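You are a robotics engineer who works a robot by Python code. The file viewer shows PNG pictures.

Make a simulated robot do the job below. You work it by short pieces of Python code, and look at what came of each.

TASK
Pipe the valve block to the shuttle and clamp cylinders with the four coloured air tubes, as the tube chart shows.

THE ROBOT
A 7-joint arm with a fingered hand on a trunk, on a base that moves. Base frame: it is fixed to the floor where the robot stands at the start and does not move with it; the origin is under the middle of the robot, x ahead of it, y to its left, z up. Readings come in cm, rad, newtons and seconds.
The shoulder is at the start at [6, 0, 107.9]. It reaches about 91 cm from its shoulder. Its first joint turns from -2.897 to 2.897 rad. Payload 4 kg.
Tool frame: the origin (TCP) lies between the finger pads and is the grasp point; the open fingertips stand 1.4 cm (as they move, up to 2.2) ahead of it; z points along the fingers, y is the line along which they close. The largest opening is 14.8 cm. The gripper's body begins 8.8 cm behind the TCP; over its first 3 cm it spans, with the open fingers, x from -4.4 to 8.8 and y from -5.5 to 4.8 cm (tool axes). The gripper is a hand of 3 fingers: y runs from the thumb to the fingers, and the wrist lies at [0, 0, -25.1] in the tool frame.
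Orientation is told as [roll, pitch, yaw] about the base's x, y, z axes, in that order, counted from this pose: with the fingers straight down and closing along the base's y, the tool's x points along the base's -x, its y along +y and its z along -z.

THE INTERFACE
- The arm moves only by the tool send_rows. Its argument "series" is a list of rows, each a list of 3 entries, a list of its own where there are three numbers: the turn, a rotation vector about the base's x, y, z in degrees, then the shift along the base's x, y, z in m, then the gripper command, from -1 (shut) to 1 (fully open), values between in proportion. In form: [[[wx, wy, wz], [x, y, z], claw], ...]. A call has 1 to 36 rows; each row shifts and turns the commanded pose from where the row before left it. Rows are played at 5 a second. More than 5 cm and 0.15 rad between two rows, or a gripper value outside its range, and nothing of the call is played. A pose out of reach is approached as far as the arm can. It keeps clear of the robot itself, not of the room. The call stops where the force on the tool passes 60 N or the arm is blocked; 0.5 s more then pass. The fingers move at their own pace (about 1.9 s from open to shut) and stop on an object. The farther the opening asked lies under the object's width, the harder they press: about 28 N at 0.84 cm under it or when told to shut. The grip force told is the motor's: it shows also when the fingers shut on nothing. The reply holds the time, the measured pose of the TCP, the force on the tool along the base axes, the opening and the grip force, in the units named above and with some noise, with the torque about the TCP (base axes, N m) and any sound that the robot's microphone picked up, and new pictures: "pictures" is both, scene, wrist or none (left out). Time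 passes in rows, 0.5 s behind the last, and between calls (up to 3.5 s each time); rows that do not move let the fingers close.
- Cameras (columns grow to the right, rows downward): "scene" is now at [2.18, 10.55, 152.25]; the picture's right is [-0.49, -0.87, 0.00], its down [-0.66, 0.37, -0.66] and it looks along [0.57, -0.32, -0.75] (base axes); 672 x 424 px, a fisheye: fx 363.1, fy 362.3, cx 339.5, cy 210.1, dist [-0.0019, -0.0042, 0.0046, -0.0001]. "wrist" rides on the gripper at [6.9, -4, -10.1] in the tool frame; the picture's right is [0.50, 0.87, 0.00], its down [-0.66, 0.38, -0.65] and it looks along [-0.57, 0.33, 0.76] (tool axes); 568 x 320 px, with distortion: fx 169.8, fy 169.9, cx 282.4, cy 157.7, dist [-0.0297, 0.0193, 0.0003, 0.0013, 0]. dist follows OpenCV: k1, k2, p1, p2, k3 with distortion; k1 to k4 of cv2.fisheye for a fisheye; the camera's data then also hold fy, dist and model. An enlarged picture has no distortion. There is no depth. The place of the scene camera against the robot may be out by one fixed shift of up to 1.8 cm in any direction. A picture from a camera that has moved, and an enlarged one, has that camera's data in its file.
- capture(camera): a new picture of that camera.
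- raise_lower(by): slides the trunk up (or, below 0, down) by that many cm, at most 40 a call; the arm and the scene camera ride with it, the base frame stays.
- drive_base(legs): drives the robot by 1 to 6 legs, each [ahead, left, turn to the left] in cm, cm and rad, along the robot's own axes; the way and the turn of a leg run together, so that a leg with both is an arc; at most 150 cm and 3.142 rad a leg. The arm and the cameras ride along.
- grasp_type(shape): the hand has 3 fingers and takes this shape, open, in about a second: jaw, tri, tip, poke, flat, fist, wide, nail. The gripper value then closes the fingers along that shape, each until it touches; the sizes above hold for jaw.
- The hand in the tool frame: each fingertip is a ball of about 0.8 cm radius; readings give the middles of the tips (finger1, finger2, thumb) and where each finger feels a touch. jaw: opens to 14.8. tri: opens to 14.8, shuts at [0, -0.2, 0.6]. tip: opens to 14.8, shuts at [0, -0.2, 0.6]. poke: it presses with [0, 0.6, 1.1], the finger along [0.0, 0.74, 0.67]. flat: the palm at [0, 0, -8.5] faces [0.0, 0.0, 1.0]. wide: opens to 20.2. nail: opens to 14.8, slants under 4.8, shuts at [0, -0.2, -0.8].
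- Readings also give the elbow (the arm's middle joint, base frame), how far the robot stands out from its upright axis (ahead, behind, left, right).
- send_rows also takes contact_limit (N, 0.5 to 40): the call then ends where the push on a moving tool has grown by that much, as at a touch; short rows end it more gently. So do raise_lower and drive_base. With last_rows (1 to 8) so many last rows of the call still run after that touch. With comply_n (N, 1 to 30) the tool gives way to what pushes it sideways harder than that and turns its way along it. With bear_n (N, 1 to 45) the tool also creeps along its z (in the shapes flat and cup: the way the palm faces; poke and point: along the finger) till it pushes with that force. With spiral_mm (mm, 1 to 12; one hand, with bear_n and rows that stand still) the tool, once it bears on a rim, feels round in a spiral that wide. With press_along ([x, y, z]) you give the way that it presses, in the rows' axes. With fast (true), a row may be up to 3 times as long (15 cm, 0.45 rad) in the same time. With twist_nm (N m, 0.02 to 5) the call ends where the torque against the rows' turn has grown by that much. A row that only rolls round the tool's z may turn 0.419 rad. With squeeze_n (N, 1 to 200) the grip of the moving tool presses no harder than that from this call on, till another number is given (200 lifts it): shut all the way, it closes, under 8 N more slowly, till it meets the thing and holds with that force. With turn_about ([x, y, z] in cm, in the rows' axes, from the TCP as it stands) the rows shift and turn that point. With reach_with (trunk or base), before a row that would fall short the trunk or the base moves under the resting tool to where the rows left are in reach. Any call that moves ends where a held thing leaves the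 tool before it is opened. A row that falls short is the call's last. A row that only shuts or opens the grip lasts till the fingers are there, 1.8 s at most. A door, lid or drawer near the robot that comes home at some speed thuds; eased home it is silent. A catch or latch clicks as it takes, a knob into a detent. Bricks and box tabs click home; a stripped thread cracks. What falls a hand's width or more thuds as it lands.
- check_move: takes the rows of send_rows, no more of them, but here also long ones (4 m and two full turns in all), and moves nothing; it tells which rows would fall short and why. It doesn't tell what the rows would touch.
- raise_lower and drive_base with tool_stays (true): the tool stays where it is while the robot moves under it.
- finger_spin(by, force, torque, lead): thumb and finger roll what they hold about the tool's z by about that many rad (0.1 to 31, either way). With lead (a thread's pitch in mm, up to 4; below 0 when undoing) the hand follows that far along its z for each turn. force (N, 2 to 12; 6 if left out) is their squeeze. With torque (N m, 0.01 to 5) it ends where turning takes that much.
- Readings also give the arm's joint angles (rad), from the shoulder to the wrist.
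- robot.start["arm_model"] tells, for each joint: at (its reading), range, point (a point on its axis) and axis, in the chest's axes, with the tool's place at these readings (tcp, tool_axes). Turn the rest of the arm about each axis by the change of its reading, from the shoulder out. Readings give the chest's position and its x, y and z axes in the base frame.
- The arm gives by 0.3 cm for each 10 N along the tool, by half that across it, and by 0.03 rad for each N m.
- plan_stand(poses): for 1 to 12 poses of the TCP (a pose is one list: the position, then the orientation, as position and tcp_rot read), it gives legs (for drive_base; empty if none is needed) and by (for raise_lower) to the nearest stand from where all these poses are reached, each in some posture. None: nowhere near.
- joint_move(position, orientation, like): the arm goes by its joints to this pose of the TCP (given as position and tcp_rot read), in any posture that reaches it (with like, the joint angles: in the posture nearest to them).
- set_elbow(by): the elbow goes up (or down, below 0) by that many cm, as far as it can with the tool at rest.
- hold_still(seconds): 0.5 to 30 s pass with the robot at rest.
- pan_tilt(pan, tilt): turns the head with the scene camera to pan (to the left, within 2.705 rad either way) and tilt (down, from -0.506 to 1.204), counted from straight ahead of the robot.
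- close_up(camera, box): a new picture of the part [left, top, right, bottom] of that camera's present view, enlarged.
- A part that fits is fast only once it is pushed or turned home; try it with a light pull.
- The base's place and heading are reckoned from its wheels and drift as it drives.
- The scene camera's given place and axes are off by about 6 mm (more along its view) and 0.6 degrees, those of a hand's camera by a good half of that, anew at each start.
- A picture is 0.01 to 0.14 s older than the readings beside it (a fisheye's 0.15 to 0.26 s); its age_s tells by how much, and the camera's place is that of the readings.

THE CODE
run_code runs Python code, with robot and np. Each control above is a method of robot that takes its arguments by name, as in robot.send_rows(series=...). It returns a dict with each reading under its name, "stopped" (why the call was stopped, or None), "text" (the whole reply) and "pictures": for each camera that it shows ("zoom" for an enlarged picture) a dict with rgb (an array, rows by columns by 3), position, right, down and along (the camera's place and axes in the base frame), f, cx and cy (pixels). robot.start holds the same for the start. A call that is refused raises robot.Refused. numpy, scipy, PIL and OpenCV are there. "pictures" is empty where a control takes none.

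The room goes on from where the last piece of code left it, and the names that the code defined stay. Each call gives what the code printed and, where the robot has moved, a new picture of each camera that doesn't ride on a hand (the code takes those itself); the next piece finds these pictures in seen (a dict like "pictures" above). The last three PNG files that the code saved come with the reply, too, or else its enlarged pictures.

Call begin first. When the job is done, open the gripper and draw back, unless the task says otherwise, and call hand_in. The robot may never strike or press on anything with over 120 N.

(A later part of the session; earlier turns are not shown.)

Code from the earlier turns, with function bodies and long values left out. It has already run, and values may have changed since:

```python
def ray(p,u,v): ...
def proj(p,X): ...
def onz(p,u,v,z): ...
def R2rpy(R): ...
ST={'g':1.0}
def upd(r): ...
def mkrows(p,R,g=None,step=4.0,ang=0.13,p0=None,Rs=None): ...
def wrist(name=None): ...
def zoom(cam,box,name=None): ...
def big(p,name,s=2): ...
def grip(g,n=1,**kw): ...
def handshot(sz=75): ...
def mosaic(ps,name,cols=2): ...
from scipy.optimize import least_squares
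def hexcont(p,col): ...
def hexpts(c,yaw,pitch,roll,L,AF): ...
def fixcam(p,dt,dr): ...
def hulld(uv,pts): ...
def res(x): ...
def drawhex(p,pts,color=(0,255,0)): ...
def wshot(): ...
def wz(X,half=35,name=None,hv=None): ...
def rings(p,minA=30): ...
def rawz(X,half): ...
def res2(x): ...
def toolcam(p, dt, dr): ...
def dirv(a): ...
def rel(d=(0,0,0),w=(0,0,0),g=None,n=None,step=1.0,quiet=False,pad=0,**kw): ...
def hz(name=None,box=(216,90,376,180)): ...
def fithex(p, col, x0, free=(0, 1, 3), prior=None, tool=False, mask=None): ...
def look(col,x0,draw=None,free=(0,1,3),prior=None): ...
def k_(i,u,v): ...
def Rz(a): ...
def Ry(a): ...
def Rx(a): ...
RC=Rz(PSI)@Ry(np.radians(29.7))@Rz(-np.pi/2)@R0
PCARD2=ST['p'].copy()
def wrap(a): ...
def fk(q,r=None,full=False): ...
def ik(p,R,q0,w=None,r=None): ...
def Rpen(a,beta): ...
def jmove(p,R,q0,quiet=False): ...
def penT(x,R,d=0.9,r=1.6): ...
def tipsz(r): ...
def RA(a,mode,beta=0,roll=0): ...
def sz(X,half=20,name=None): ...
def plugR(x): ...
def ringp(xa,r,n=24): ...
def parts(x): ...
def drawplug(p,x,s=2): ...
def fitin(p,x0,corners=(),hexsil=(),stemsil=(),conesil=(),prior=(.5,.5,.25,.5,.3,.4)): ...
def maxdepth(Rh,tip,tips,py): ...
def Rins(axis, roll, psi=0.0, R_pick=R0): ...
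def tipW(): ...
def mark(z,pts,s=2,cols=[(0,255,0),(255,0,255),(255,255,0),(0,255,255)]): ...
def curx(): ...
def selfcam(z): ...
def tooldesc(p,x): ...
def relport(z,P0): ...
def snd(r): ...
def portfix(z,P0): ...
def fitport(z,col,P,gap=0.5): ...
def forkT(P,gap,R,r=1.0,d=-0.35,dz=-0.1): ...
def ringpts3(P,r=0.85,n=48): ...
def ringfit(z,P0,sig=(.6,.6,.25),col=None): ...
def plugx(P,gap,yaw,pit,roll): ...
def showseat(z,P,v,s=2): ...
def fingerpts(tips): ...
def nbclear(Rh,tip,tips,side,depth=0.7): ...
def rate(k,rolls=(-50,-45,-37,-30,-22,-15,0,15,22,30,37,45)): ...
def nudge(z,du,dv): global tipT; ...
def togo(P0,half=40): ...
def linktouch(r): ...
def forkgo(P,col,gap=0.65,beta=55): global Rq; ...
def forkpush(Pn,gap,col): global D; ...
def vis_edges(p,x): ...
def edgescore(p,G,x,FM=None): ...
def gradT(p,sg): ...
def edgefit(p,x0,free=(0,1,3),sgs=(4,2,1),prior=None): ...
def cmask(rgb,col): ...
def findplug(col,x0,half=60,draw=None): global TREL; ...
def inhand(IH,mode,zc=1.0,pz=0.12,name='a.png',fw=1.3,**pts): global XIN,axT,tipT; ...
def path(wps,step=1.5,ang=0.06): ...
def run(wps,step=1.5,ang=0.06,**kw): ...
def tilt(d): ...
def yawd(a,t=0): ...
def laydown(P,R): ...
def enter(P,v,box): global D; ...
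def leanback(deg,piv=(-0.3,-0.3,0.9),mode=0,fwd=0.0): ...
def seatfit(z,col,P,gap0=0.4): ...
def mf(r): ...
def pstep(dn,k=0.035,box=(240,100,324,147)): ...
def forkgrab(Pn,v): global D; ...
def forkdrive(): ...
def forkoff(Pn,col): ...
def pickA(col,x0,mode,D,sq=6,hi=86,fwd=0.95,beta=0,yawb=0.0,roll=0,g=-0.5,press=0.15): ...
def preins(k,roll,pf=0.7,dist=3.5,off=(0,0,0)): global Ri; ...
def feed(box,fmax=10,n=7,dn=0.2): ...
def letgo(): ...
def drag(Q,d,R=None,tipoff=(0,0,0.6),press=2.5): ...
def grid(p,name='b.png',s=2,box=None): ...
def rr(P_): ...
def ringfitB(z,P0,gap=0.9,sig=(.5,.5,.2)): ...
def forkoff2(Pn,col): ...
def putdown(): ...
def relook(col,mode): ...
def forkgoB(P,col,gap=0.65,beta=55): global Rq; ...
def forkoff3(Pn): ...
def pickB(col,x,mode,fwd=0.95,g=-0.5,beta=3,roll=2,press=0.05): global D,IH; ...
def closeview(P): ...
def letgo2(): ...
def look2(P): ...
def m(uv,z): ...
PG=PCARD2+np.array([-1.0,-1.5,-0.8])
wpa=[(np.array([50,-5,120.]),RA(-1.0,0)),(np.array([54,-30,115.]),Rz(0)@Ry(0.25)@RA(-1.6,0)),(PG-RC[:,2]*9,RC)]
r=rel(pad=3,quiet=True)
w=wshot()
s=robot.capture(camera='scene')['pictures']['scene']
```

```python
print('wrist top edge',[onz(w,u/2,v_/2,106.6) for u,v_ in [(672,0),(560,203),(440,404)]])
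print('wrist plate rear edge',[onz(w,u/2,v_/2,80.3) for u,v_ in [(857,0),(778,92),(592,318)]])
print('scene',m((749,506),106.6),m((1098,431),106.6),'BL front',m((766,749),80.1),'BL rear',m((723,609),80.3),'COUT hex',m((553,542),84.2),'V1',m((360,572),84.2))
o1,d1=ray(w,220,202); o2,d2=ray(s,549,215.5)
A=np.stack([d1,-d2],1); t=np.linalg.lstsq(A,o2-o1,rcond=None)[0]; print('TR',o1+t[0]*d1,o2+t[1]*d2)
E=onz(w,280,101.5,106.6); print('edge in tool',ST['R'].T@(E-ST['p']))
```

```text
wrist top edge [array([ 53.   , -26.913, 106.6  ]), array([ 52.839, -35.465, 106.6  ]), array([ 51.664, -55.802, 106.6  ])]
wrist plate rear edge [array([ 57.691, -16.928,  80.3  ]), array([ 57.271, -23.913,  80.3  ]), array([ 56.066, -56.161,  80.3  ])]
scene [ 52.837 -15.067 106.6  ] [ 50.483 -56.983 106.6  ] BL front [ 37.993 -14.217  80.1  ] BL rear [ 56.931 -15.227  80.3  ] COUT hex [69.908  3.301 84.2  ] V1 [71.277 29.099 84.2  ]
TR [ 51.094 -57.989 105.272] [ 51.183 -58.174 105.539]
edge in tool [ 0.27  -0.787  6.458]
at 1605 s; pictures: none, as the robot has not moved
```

```python
r=rel(-ST['R'][:,1]*0.55+[0,0.5,0],g=-0.3,pad=2,quiet=True)
r=rel(RC[:,2]*10.4,step=0.6,pad=2,contact_limit=3)
big(wshot(),'a.png')
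assert not r['stopped']
r=grip(-0.7,3); print(r['fingertips'],r['touch'],r['force'])
r=grip(-1,8,squeeze_n=25); print(r['fingertips'],r['touch'],r.get('mean force'),r['finger_force'],r['grip_width'])
big(wshot(),'b.png')
```

```text
t 1610.8 pos [51.03, -35.25, 103.15] rot [-0.521, -0.002, -1.616] F [-0.6, -0.6, -0.3] T [0.02, 0.0, 0.01] w 5.01 ff 0.2 stop None {}
Traceback (most recent call last):
  File "code234", line 5, in <module>
    r=grip(-0.7,3); print(r['fingertips'],r['touch'],r['force'])
                                          ~^^^^^^^^^
KeyError: 'touch'
at 1612 s; pictures: scene, a.png
```

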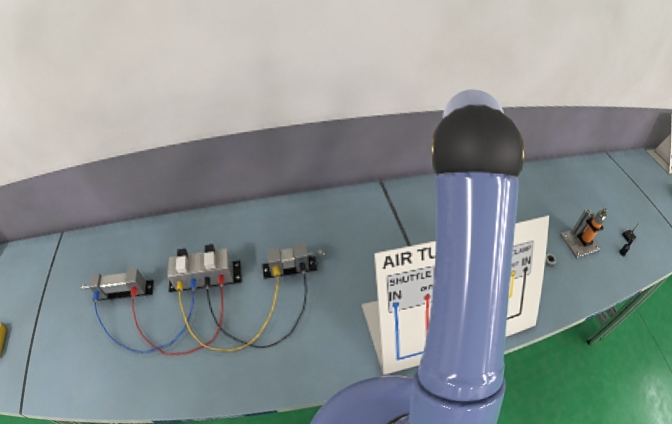

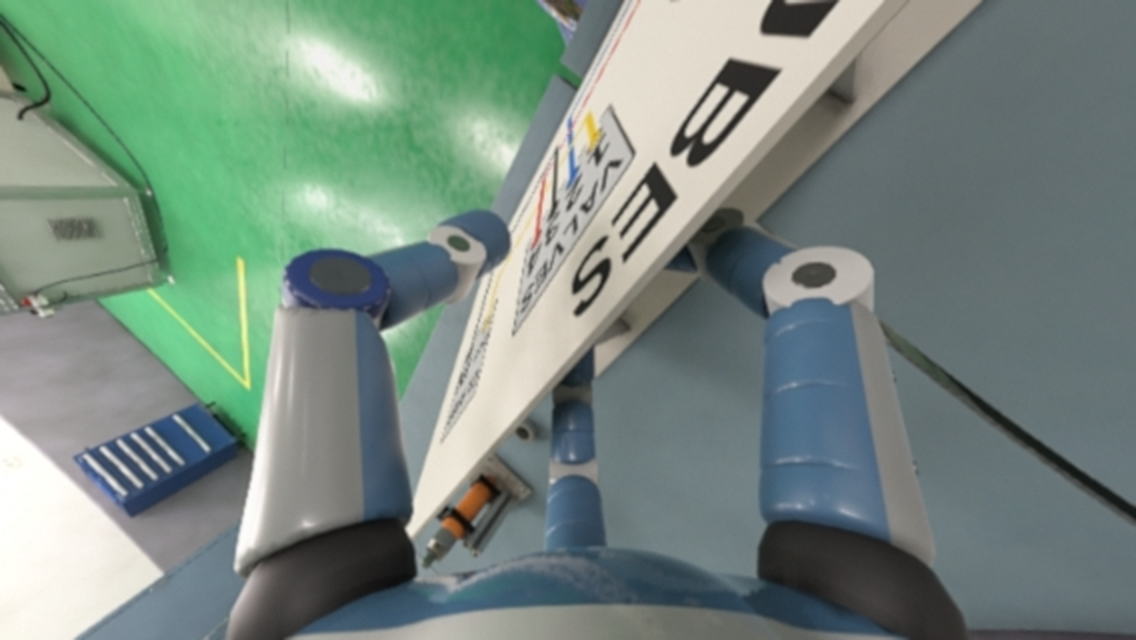

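```python
r=grip(-1,8,squeeze_n=25); print(r['fingertips'],r.get('touch'),r.get('mean force'),r['finger_force'],r['grip_width'],r['position'])
PGRIP=ST['p'].copy(); RGRIP=ST['R'].copy()
big(wshot(),'a.png')
r=rel([0,0,2.0],step=0.3,pad=4); print(r.get('mean force'))
r=rel([0,0,3.0],step=0.5,pad=5); print(r.get('mean force'),r['fingertips'])
big(wshot(),'b.png')
```

```text
[[0.48, 0.46, 0.52], [-0.58, 0.54, 0.47], [0.0, -0.76, 0.64]] [None, None, [-0.06, -0.34, 0.61]] [-0.44, 0.2, 0.18] 25.3 0.0 [51.02, -35.25, 103.15]
t 1617.0 pos [50.97, -35.21, 104.92] rot [-0.518, -0.003, -1.615] F [0.1, 1.3, -2.7] T [0.0, -0.09, 0.01] w 0.0 ff 25.2 stop None {'touch': [None, None, [-0.03, -0.26, 0.54]]}
[0.17, -0.42, -2.77]
t 1619.3 pos [50.92, -35.33, 108.15] rot [-0.518, -0.003, -1.615] F [0.7, -0.4, -2.7] T [-0.02, -0.11, -0.02] w 0.0 ff 25.3 stop None {'touch': [None, None, [-0.01, -0.3, 0.58]]}
[0.44, -0.14, -2.83] [[0.4, 0.56, 0.46], [-0.53, 0.47, 0.54], [0.0, -0.76, 0.64]]
at 1619 s; pictures: scene, a.png, b.png
```

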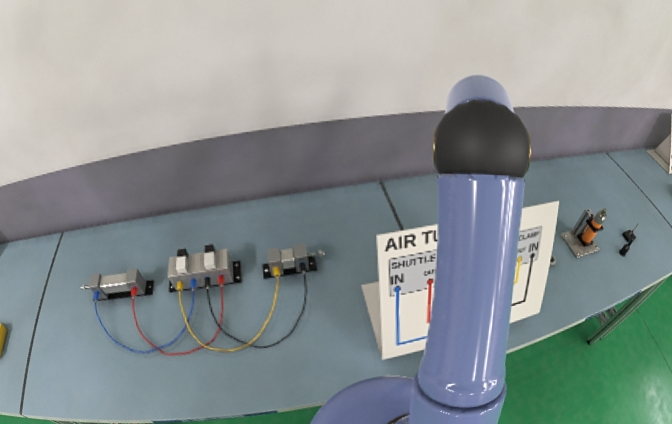

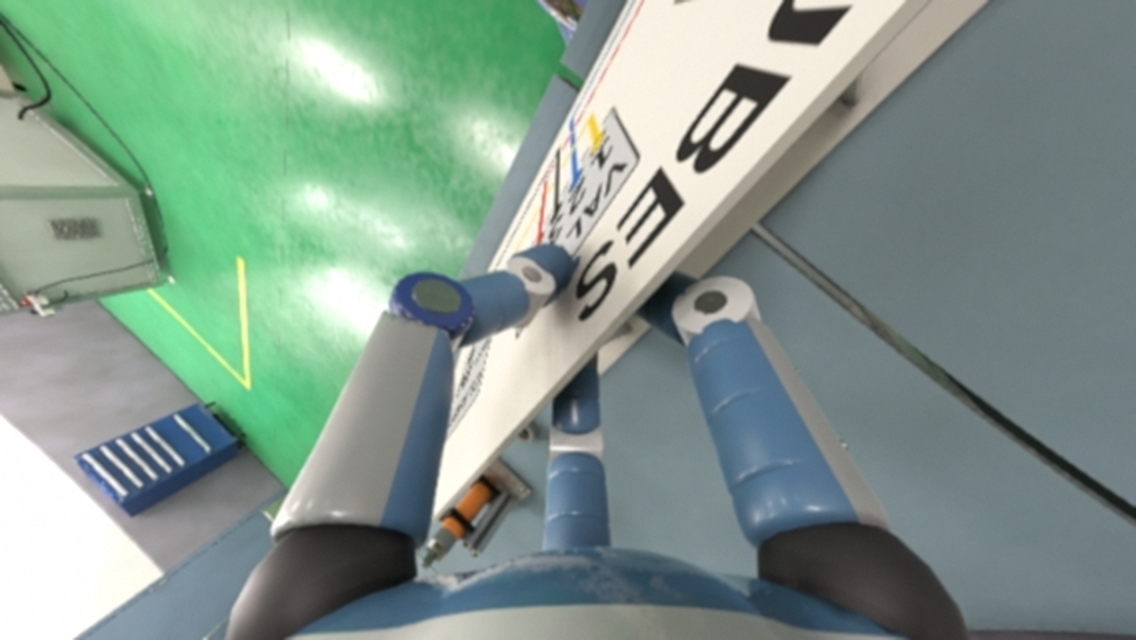

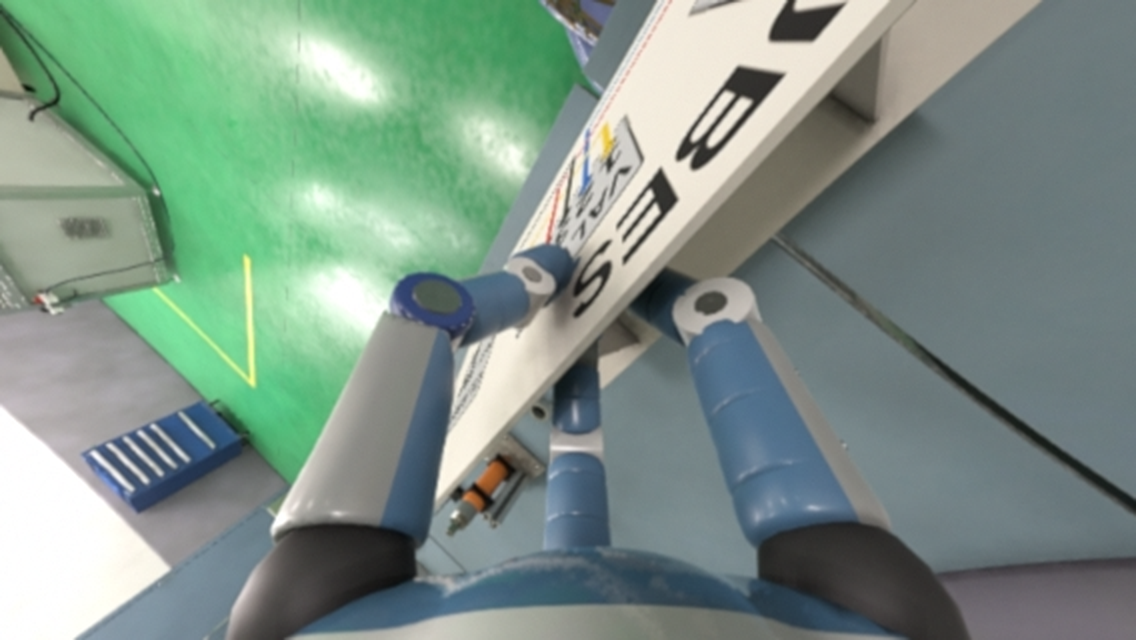

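```python
r=run([(np.array([50.5,-10,108.2]),RGRIP),(np.array([50.5,17.2,108.2]),RGRIP)],step=0.9,ang=0.05)
r=rel(pad=5,quiet=True); print(r['mean force'],r['fingertips'])
big(wshot(),'b.png')
```

```text
t 1632.2 pos [50.75, 17.51, 108.11] rot [-0.521, -0.004, -1.615] F [0.3, 0.1, -2.4] T [0.03, -0.08, 0.03] w 0.0 ff 25.0 stop None {'touch': [None, None, [0.03, -0.37, 0.59]]}
[-0.606, 0.606, -0.052, 1.398, 0.3, 1.59, 0.508] [36.31, 1.72, 140.19]
[-0.36, -0.24, -2.84] [[0.4, 0.56, 0.46], [-0.53, 0.47, 0.54], [0.0, -0.76, 0.64]]
at 1633 s; pictures: scene, b.png
```

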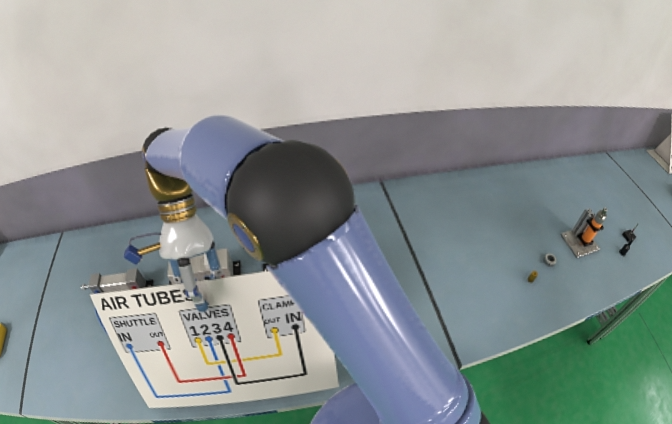

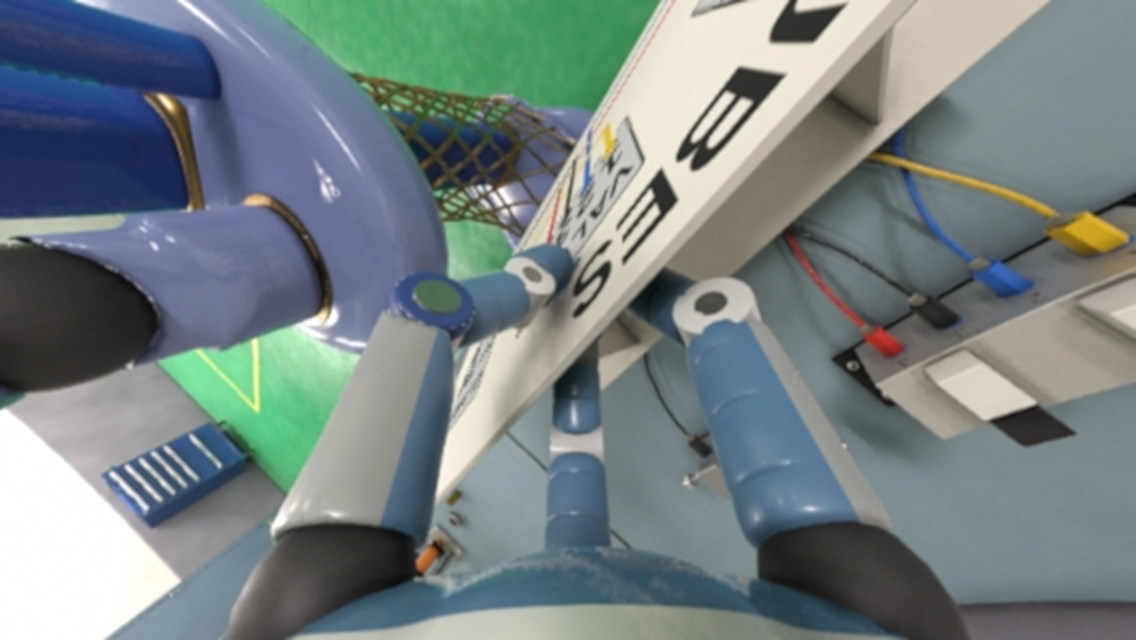

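```python
w=wshot()
def rayT(u,v):
    o,dd=ray(w,u/2,v/2); return w['tR'].T@(o-w['tp']),w['tR'].T@dd
o,dd=rayT(855,103); ow=PGRIP+RGRIP@o; dw=RGRIP@dd; G=ow+dw*(80.35-ow[2])/dw[2]; GT=RGRIP.T@(G-PGRIP); print('gusset foot at rest',G,GT)
piv=np.array([0,-0.2,0.6])
for a_ in (-0.1,-0.08,-0.06,0.06,0.08,0.1):
    print(a_,proj(w,w['tp']+w['tR']@(piv+Rx(a_)@(GT-piv)))[0]*2)
r=upd(robot.drive_base(legs=[[-7.5,20.0,0.0]],tool_stays=True)); print(r['robot x, y, heading'],r['position'],r['tcp_rot'],r['stopped'],r['joint angles'],r['force'])
```

```text
gusset foot at rest [ 56.518 -22.822  80.35 ] [12.71  15.613 17.299]
-0.1 [885.466 120.83 ]
-0.08 [879.163 117.259]
-0.06 [872.969 113.694]
0.06 [837.76   92.364]
0.08 [832.164  88.803]
0.1 [826.635  85.236]
[4.53, 9.76, -0.024] [50.6, 17.27, 108.19] [-0.522, -0.001, -1.617] None [-0.267, 0.604, -0.155, 1.407, 0.152, 1.656, 0.105] [0.2, -0.5, -2.6]
at 1638 s; pictures: scene
```

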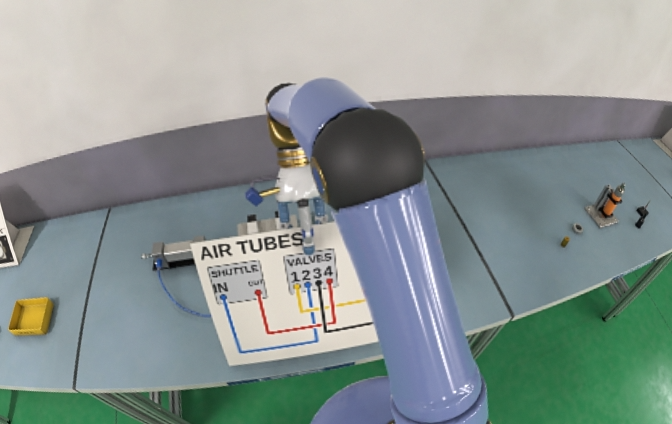

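```python
Rlev=RGRIP@Rx(0.085)
print(robot.check_move(series=path([(np.array([44.3,17.5,108.2]),Rlev),(np.array([44.3,17.5,103.]),Rlev),(np.array([44.3,17.5,103.]),RGRIP),(np.array([56.2,17.0,103.]),RGRIP)],6,0.3))['text'])
r=run([(np.array([44.3,17.6,108.2]),Rlev),(np.array([44.3,17.6,104.6]),Rlev)],step=0.45,ang=0.02)
r=rel(pad=5,quiet=True); print(r['mean force'],r['wrist_torque'])
def sag(u,v):
    w=wshot(); f=lambda a_: proj(w,w['tp']+w['tR']@(piv+Rx(a_[0])@(GT-piv)))[0]*2-[u,v]
    return least_squares(f,[0.]).x[0]
w=wshot(); big(w,'b.png')
```

```text
every row is in reach
fingertips at the last pose, as now bent (base frame): [[56.5, 17.4, 102.2], [56.4, 16.5, 102.2], [55.3, 17.0, 102.8]]
t 1643.5 pos [44.32, 17.69, 104.48] rot [-0.602, -0.003, -1.616] F [0.2, 0.1, -2.5] T [-0.01, -0.09, 0.01] w 0.0 ff 24.6 stop None {'touch': [None, None, [0.04, -0.28, 0.61]]}
[-0.286, 0.536, -0.138, 1.679, 0.161, 1.531, 0.105] [30.39, 14.14, 141.44]
[0.05, -0.19, -2.83] [-0.03, -0.11, 0.0]
at 1645 s; pictures: scene, b.png
```

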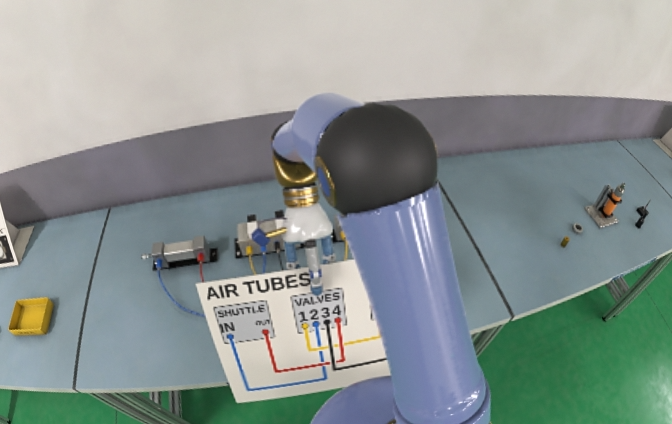

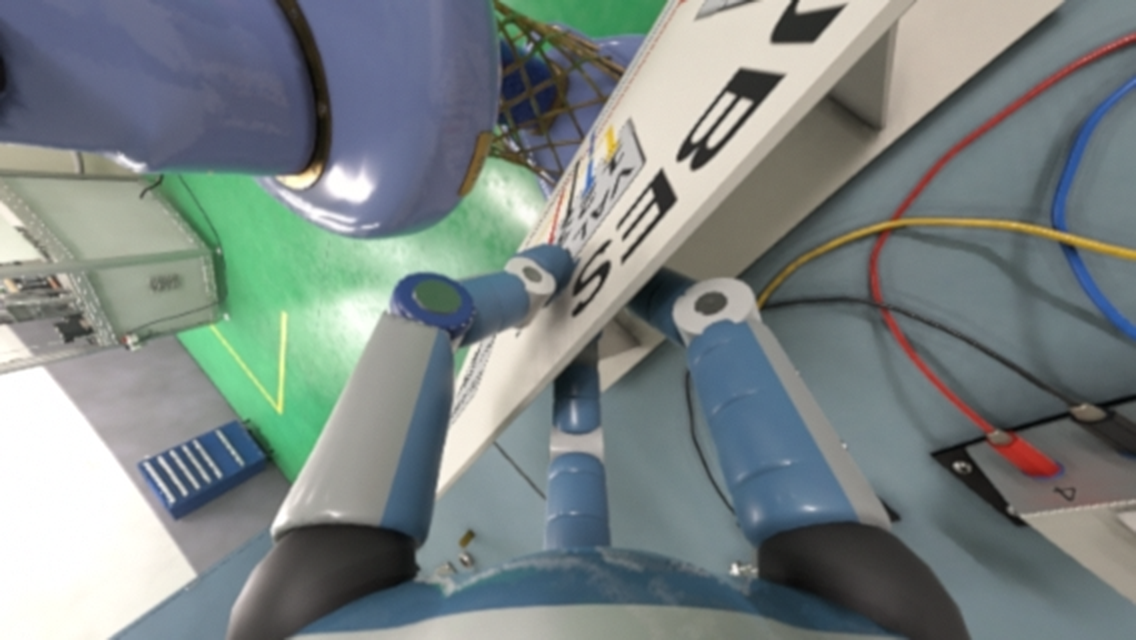

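```python
print('sag',sag(884,128))
r=rel([-0.8,0,0],w=RGRIP[:,0]*0.02,step=0.3,pad=2,quiet=True)
for i in range(10):
    r=rel([0,0,-0.25 if i<3 else -0.15],step=0.15,pad=4,quiet=True); print(r['position'],r['mean force'],r['wrist_torque'])
    if r['mean force'][2]>-1.2: break
w=wshot(); big(w,'b.png')
z=wz(np.array([51,30,80.3]),90); grid(z,'a.png')
```

```text
sag -0.10598475883737762
[43.6, 17.68, 104.24] [0.18, -0.05, -2.79] [0.01, -0.12, -0.04]
[43.53, 17.67, 104.1] [-0.05, -0.02, -2.87] [-0.01, -0.15, -0.01]
[43.68, 17.63, 103.8] [0.06, -0.01, -2.44] [0.01, -0.09, 0.03]
[43.74, 17.53, 103.52] [-0.22, -0.01, -2.96] [-0.03, -0.13, -0.01]
[43.54, 17.55, 103.41] [-0.24, -0.07, -2.62] [-0.01, -0.18, 0.01]
[43.6, 17.59, 103.37] [0.28, 0.18, -2.73] [0.04, -0.13, 0.03]
[43.66, 17.59, 103.15] [-0.22, 0.04, -2.57] [0.01, -0.13, -0.01]
[43.6, 17.52, 103.01] [0.14, -0.01, -0.43] [-0.02, -0.13, 0.02]
at 1655 s; pictures: scene, b.png, a.png
```

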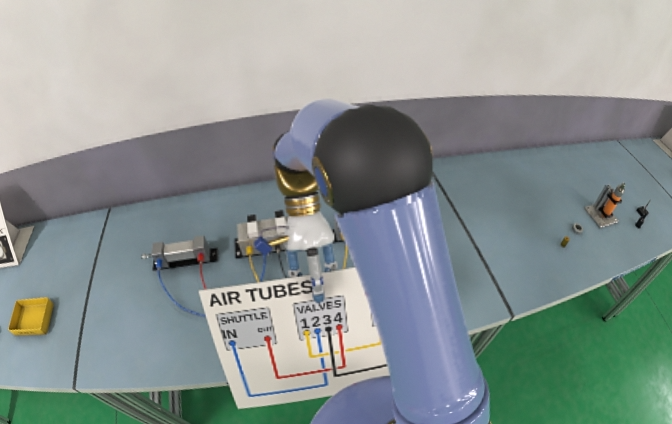

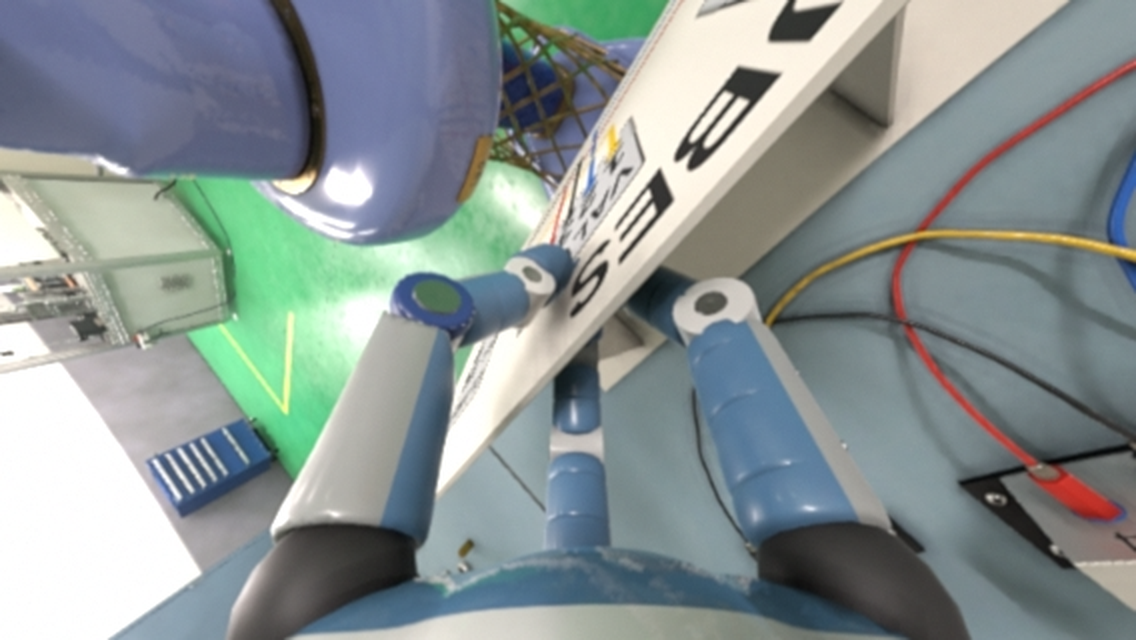

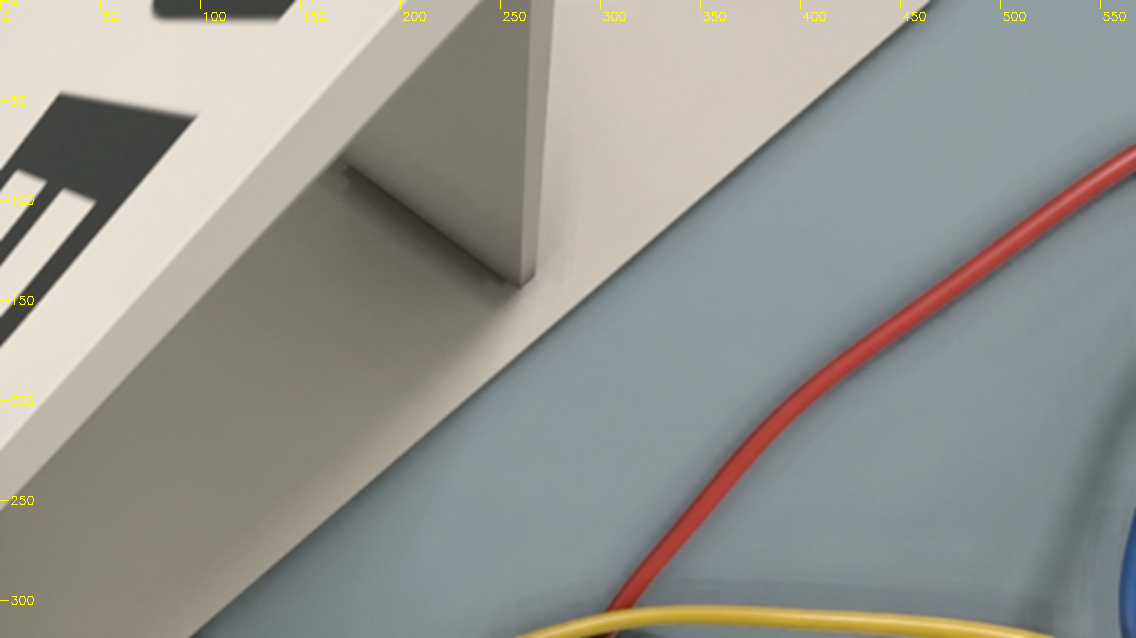

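```python
r=rel(w=RGRIP[:,0]*-0.11,n=8,pad=4,quiet=True,turn_about=(ST['R']@piv).tolist()); print(r['position'],r['tcp_rot'],r['mean force'],r['wrist_torque'])
XD=dirv(-0.045)
def slide(n,dx=0.6,target=-1.5):
    for i in range(n):
        F=np.array(ST['r']['mean force']); dz=np.clip((F[2]-target)*0.035,-0.08,0.15)
        r=rel(XD*dx+[0,0,dz],step=0.2,pad=4,quiet=True); print(r['position'],r['mean force'],r['wrist_torque'],r['stopped'])
        if np.linalg.norm(r['mean force'][:2])>6 or r['mean force'][2]>4 or r['stopped']: break
slide(5)
w=wshot(); big(w,'b.png')
```

```text
[43.52, 17.68, 103.21] [-0.518, -0.002, -1.617] [-0.18, 0.2, -1.21] [0.05, 0.03, -0.02]
[44.0, 17.46, 103.2] [-0.09, 0.19, -0.48] [0.03, 0.05, 0.0] None
[44.79, 17.46, 103.22] [0.06, -0.21, -0.64] [0.01, 0.05, 0.0] None
[45.36, 17.37, 103.12] [-0.04, 0.2, -1.6] [-0.02, 0.05, 0.01] None
[45.87, 17.35, 103.32] [0.15, 0.0, -0.95] [0.04, 0.03, 0.0] None
[46.54, 17.49, 103.23] [-0.15, -0.17, -1.49] [0.01, 0.01, -0.01] None
at 1666 s; pictures: scene, b.png
```

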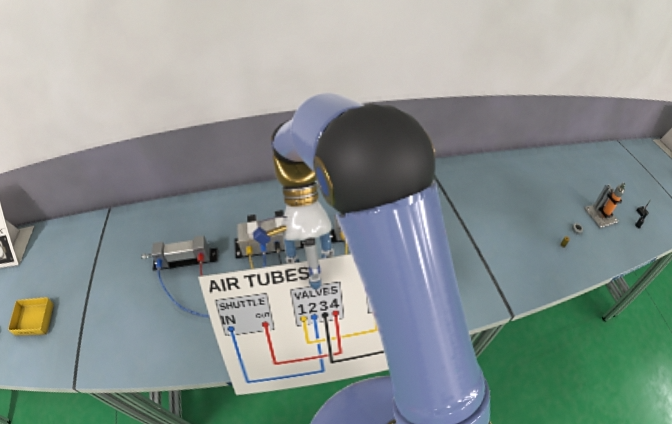

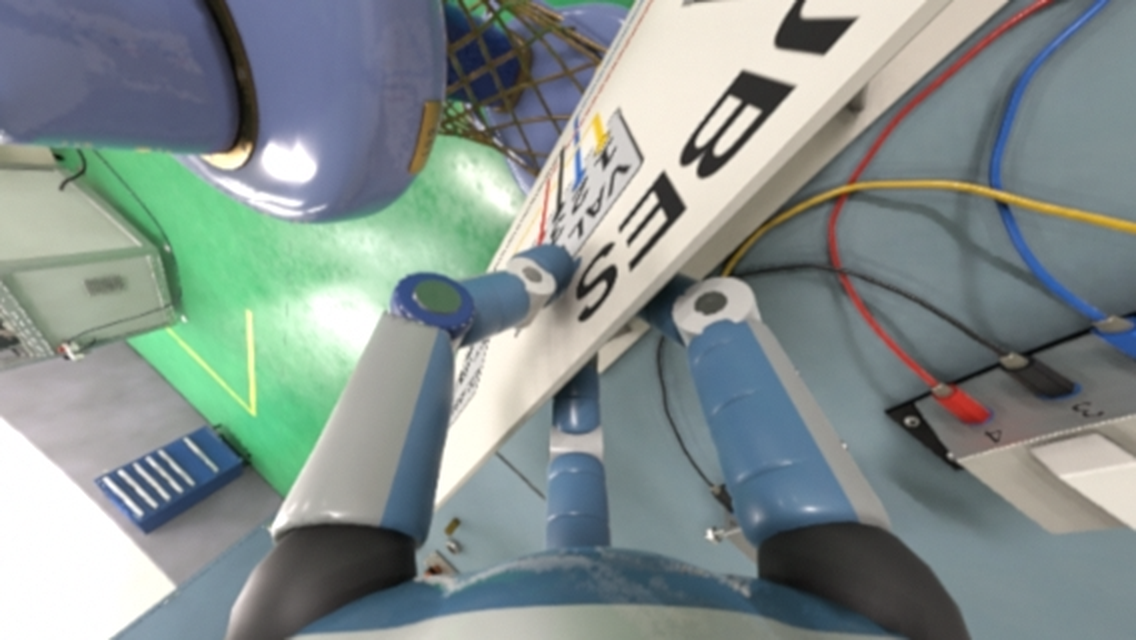

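```python
r=rel([0,0,-0.1],w=RGRIP[:,0]*0.025,n=3,pad=4,quiet=True,turn_about=(ST['R']@piv).tolist()); print(r['position'],r['tcp_rot'],r['mean force'],r['wrist_torque'])
z1=zoom('wrist',(320,20,520,160))
slide(4,target=-0.2)
z2=zoom('wrist',(320,20,520,160))
mosaic([z1,z2],'a.png')
w=wshot(); big(w,'b.png')
```

```text
[46.58, 17.43, 103.23] [-0.538, -0.008, -1.615] [0.62, -0.06, 0.49] [0.04, -0.04, 0.0]
[47.25, 17.3, 103.09] [-0.12, -0.31, -0.84] [0.02, 0.01, -0.03] None
[47.73, 17.25, 103.16] [-0.3, 0.11, -0.27] [0.01, 0.01, -0.04] None
[48.21, 17.25, 103.16] [-0.2, 0.4, -2.12] [0.06, -0.02, 0.03] None
[48.89, 17.26, 103.05] [-1.69, -0.64, 3.57] [-0.06, 0.02, 0.02] None
at 1675 s; pictures: scene, a.png, b.png
```

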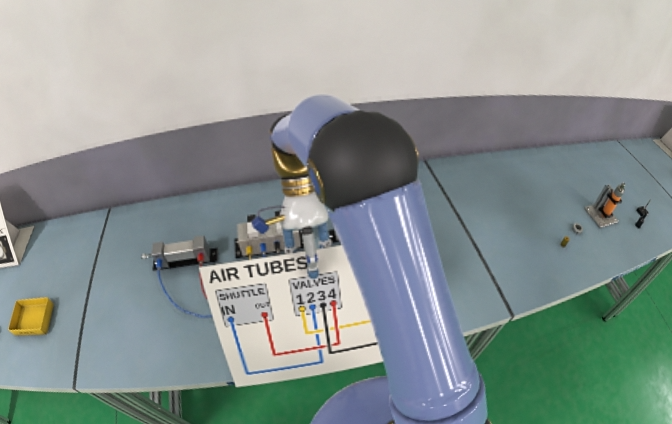

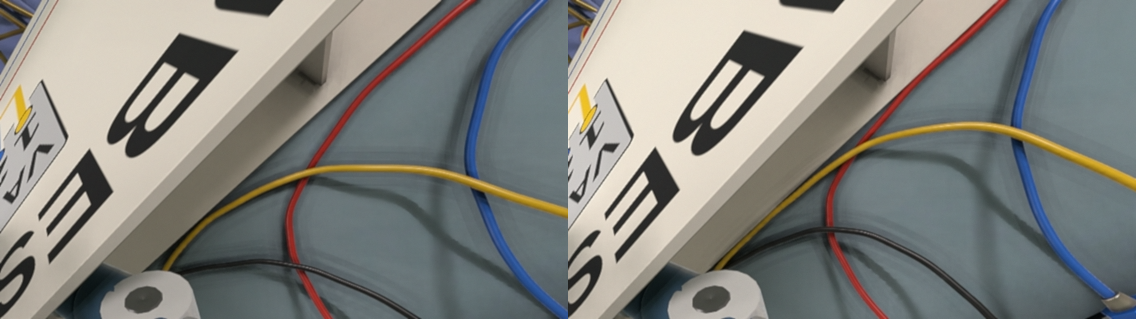

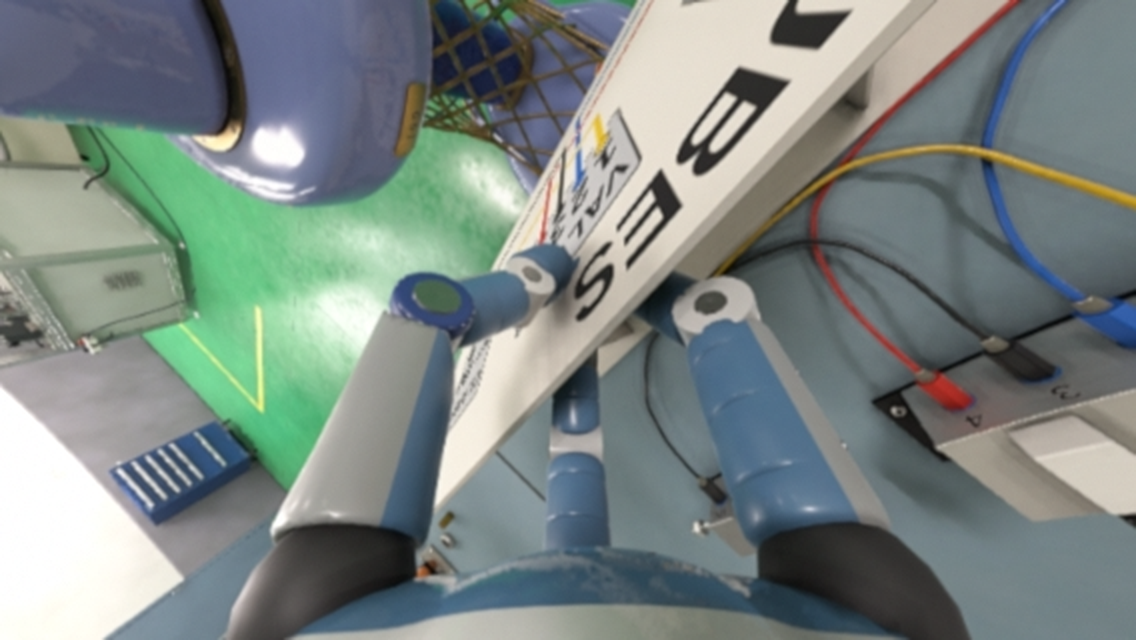

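```python
r=rel([0,0,0.1],pad=4,quiet=True); print(r['position'],r['mean force'])
slide(6,dx=0.55,target=-0.5)
z2=zoom('wrist',(320,0,560,170)); grid(z2,'a.png')
w=wshot(); big(w,'b.png')
```

```text
[48.89, 17.26, 103.08] [-0.66, -0.31, -1.61]
[49.56, 17.1, 103.18] [-0.26, 0.0, -2.42] [0.01, -0.03, -0.01] None
[50.08, 17.08, 103.11] [-1.18, 0.05, 1.15] [-0.02, 0.02, 0.01] None
[50.58, 17.15, 103.03] [-0.27, -0.21, -2.01] [0.0, 0.0, 0.06] None
[51.16, 17.09, 103.13] [-0.29, 0.01, -1.74] [0.03, 0.01, 0.04] None
[51.58, 17.01, 103.01] [-1.18, 0.0, 0.71] [0.04, 0.06, 0.05] None
[52.18, 16.96, 103.08] [-0.77, 0.05, -1.69] [-0.02, 0.01, 0.04] None
at 1685 s; pictures: scene, a.png, b.png
```

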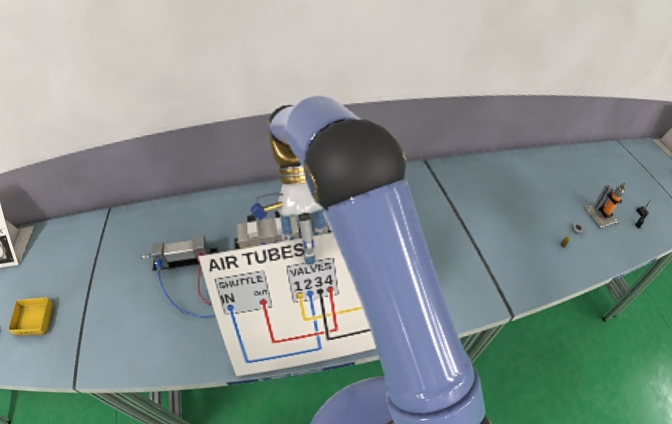

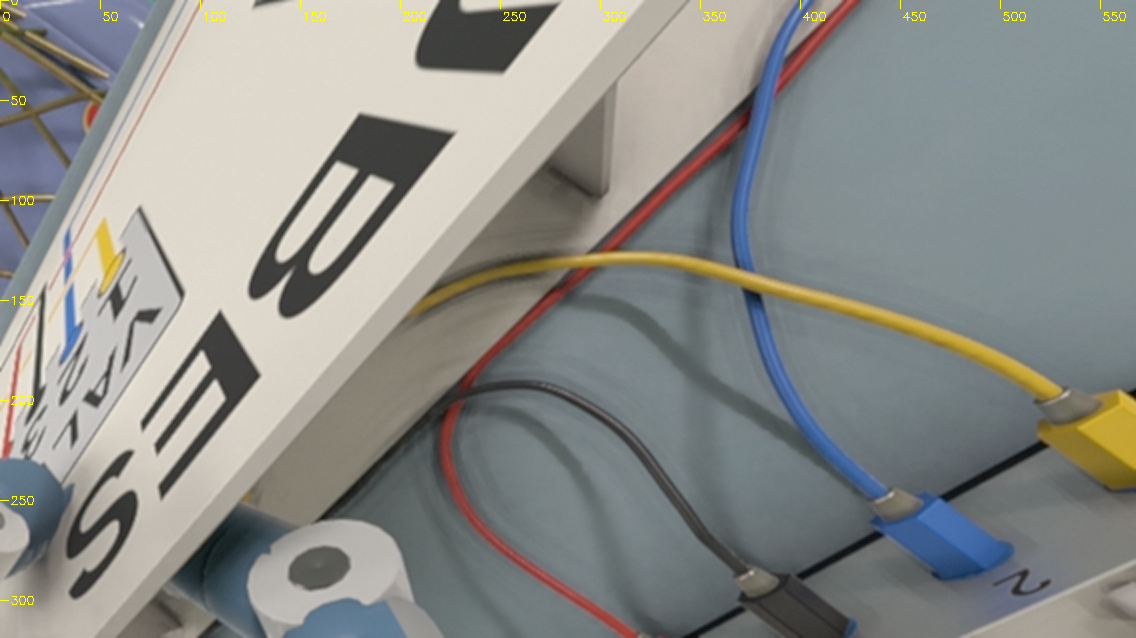

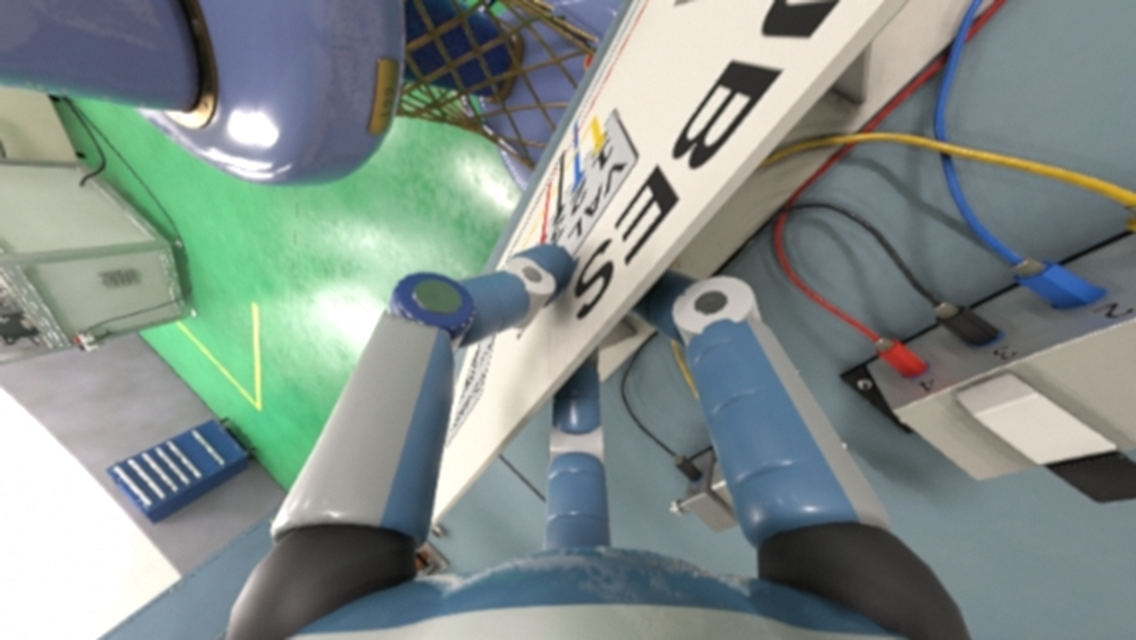

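```python
slide(5,dx=0.55,target=-0.8)
r=upd(robot.hold_still(seconds=2)); print(r['position'],r['mean force'])
z2=zoom('wrist',(320,0,560,200)); grid(z2,'a.png')
w=wshot(); big(w,'b.png')
```

```text
[52.77, 16.96, 103.13] [-1.17, 0.32, 0.53] [0.01, 0.02, 0.01] None
[53.45, 16.97, 103.09] [-0.48, -0.09, -1.74] [-0.01, -0.02, 0.07] None
[53.74, 16.89, 103.16] [-1.2, 0.58, 0.9] [0.01, 0.04, 0.04] None
[54.27, 16.99, 103.16] [-1.34, -0.44, 0.69] [0.01, 0.03, 0.0] None
[54.9, 16.78, 103.21] [-0.37, -0.11, -2.63] [0.0, 0.0, 0.03] None
[54.9, 16.78, 103.21] [-0.43, -0.02, -2.63]
at 1694 s; pictures: scene, a.png, b.png
```

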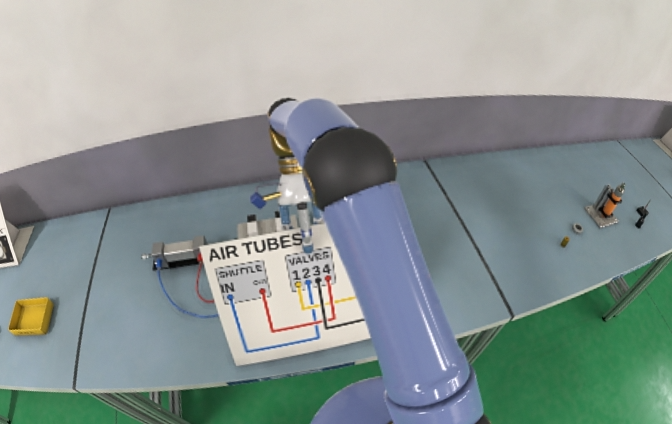

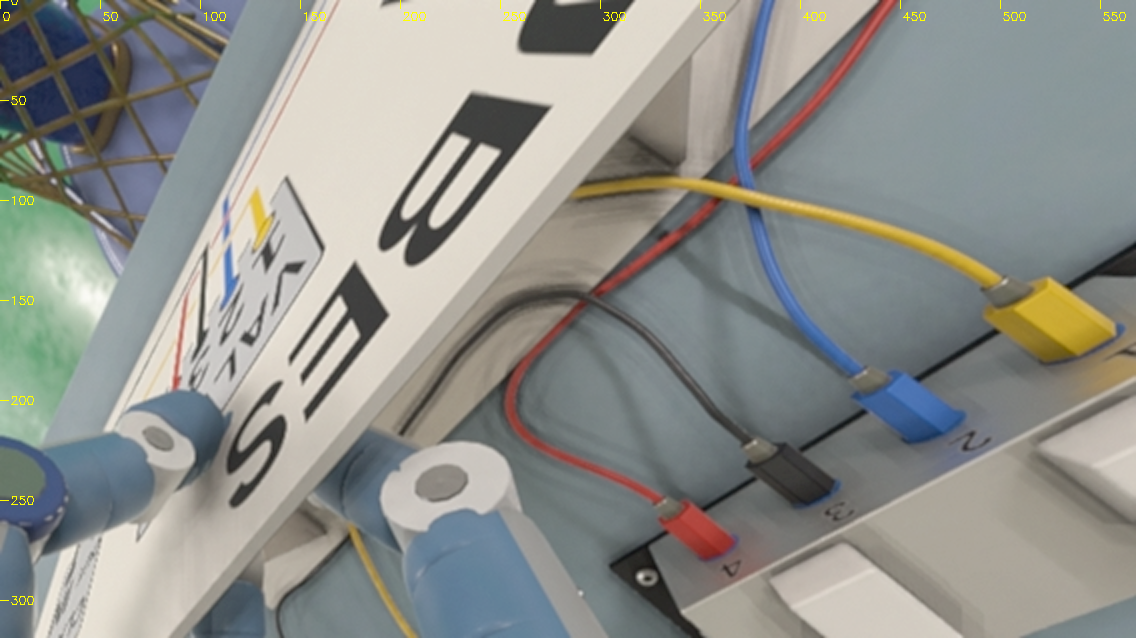

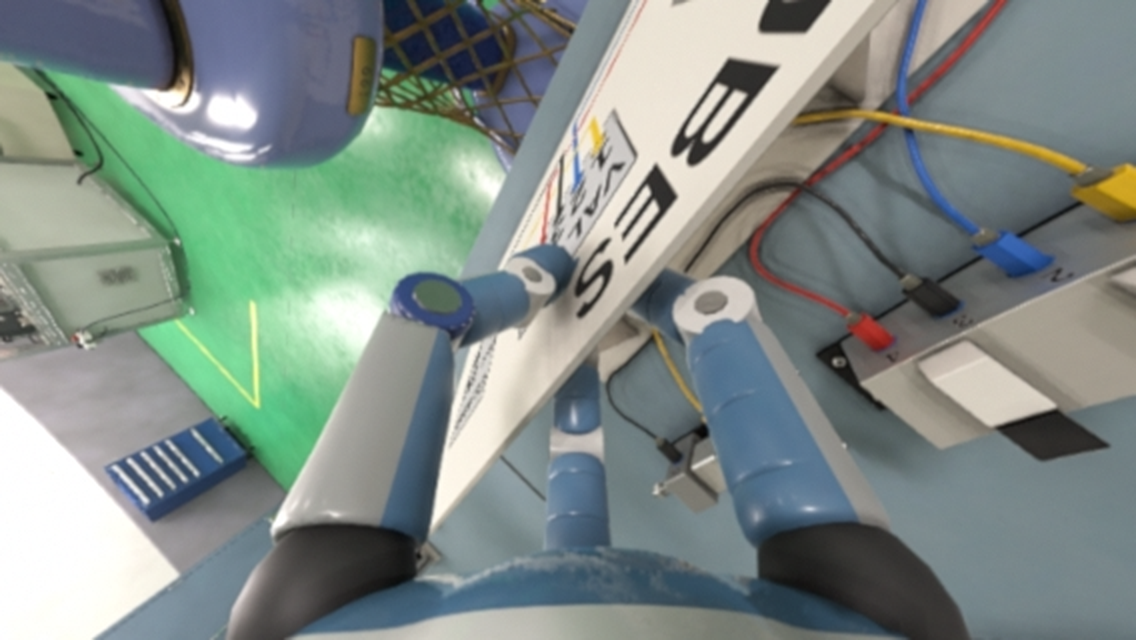

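```python
for i in range(5):
    r=rel([0,0,-0.08],pad=4,quiet=True); print(r['position'],r['mean force'])
    if r['mean force'][2]>-0.4: break
r=grip(-0.85,3); print(r['force'])
r=grip(-0.3,5); print(r['force'],r.get('touch'))
big(wshot(),'a.png')
print(robot.check_move(series=mkrows(ST['p']-ST['R'][:,2]*8,ST['R'],step=2))['text'])
```

```text
[54.9, 16.78, 103.19] [-0.62, -0.52, 0.47]
[0.2, -0.8, -0.3]
[0.6, -0.4, 0.8] None
every row is in reach
fingertips at the last pose, as now bent (base frame): [[60.3, 19.7, 108.5], [60.0, 13.8, 108.5], [55.8, 16.9, 111.1]]
at 1699 s; pictures: scene, a.png
```

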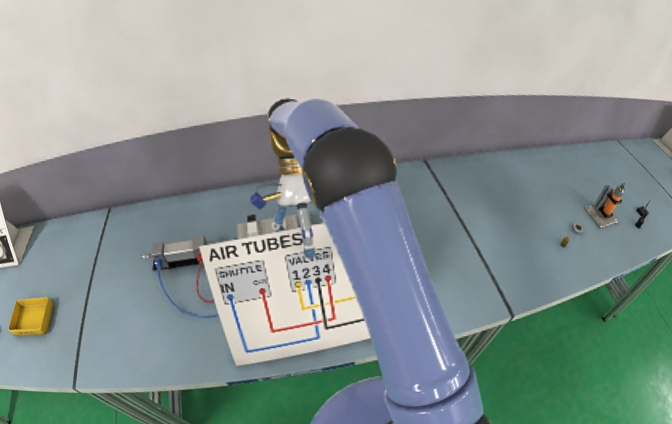

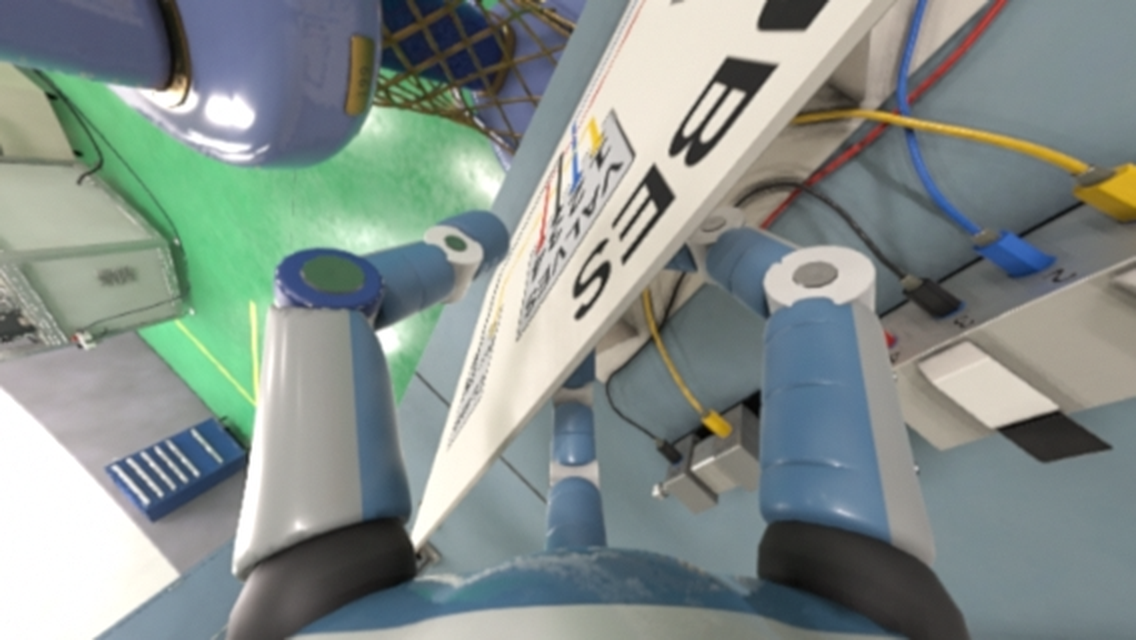

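```python
r=rel(-ST['R'][:,2]*8,step=0.7,pad=2,contact_limit=3)
assert not r['stopped']
wp=[(np.array([61,17,116.]),RA(-1.6,0)),(np.array([64,17,116.]),RA(-0.05,0))]
print(robot.check_move(series=path(wp,6,0.3))['text'])
r=run(wp,step=1,ang=0.08)
r=rel(g=0.6,pad=5,quiet=True)
w=wshot(); big(w,'b.png')
```

```text
t 1702.5 pos [59.02, 16.81, 109.93] rot [-0.543, -0.007, -1.618] F [-0.5, 0.6, 0.8] T [-0.03, -0.04, 0.03] w 5.35 ff 0.0 stop None {}
every row is in reach
fingertips at the last pose, as now bent (base frame): [[61.0, 18.8, 115.4], [66.9, 18.5, 115.3], [63.8, 13.6, 115.3]]
t 1708.3 pos [63.74, 16.77, 115.86] rot [-0.001, 0.004, -0.05] F [1.0, -0.7, 0.0] T [0.03, 0.06, 0.02] w 5.37 ff 0.1 stop None {}
[-0.086, 0.571, 0.136, 1.11, -0.073, 1.468, -1.344] [32.01, 11.3, 140.8]
at 1711 s; pictures: scene, b.png
```

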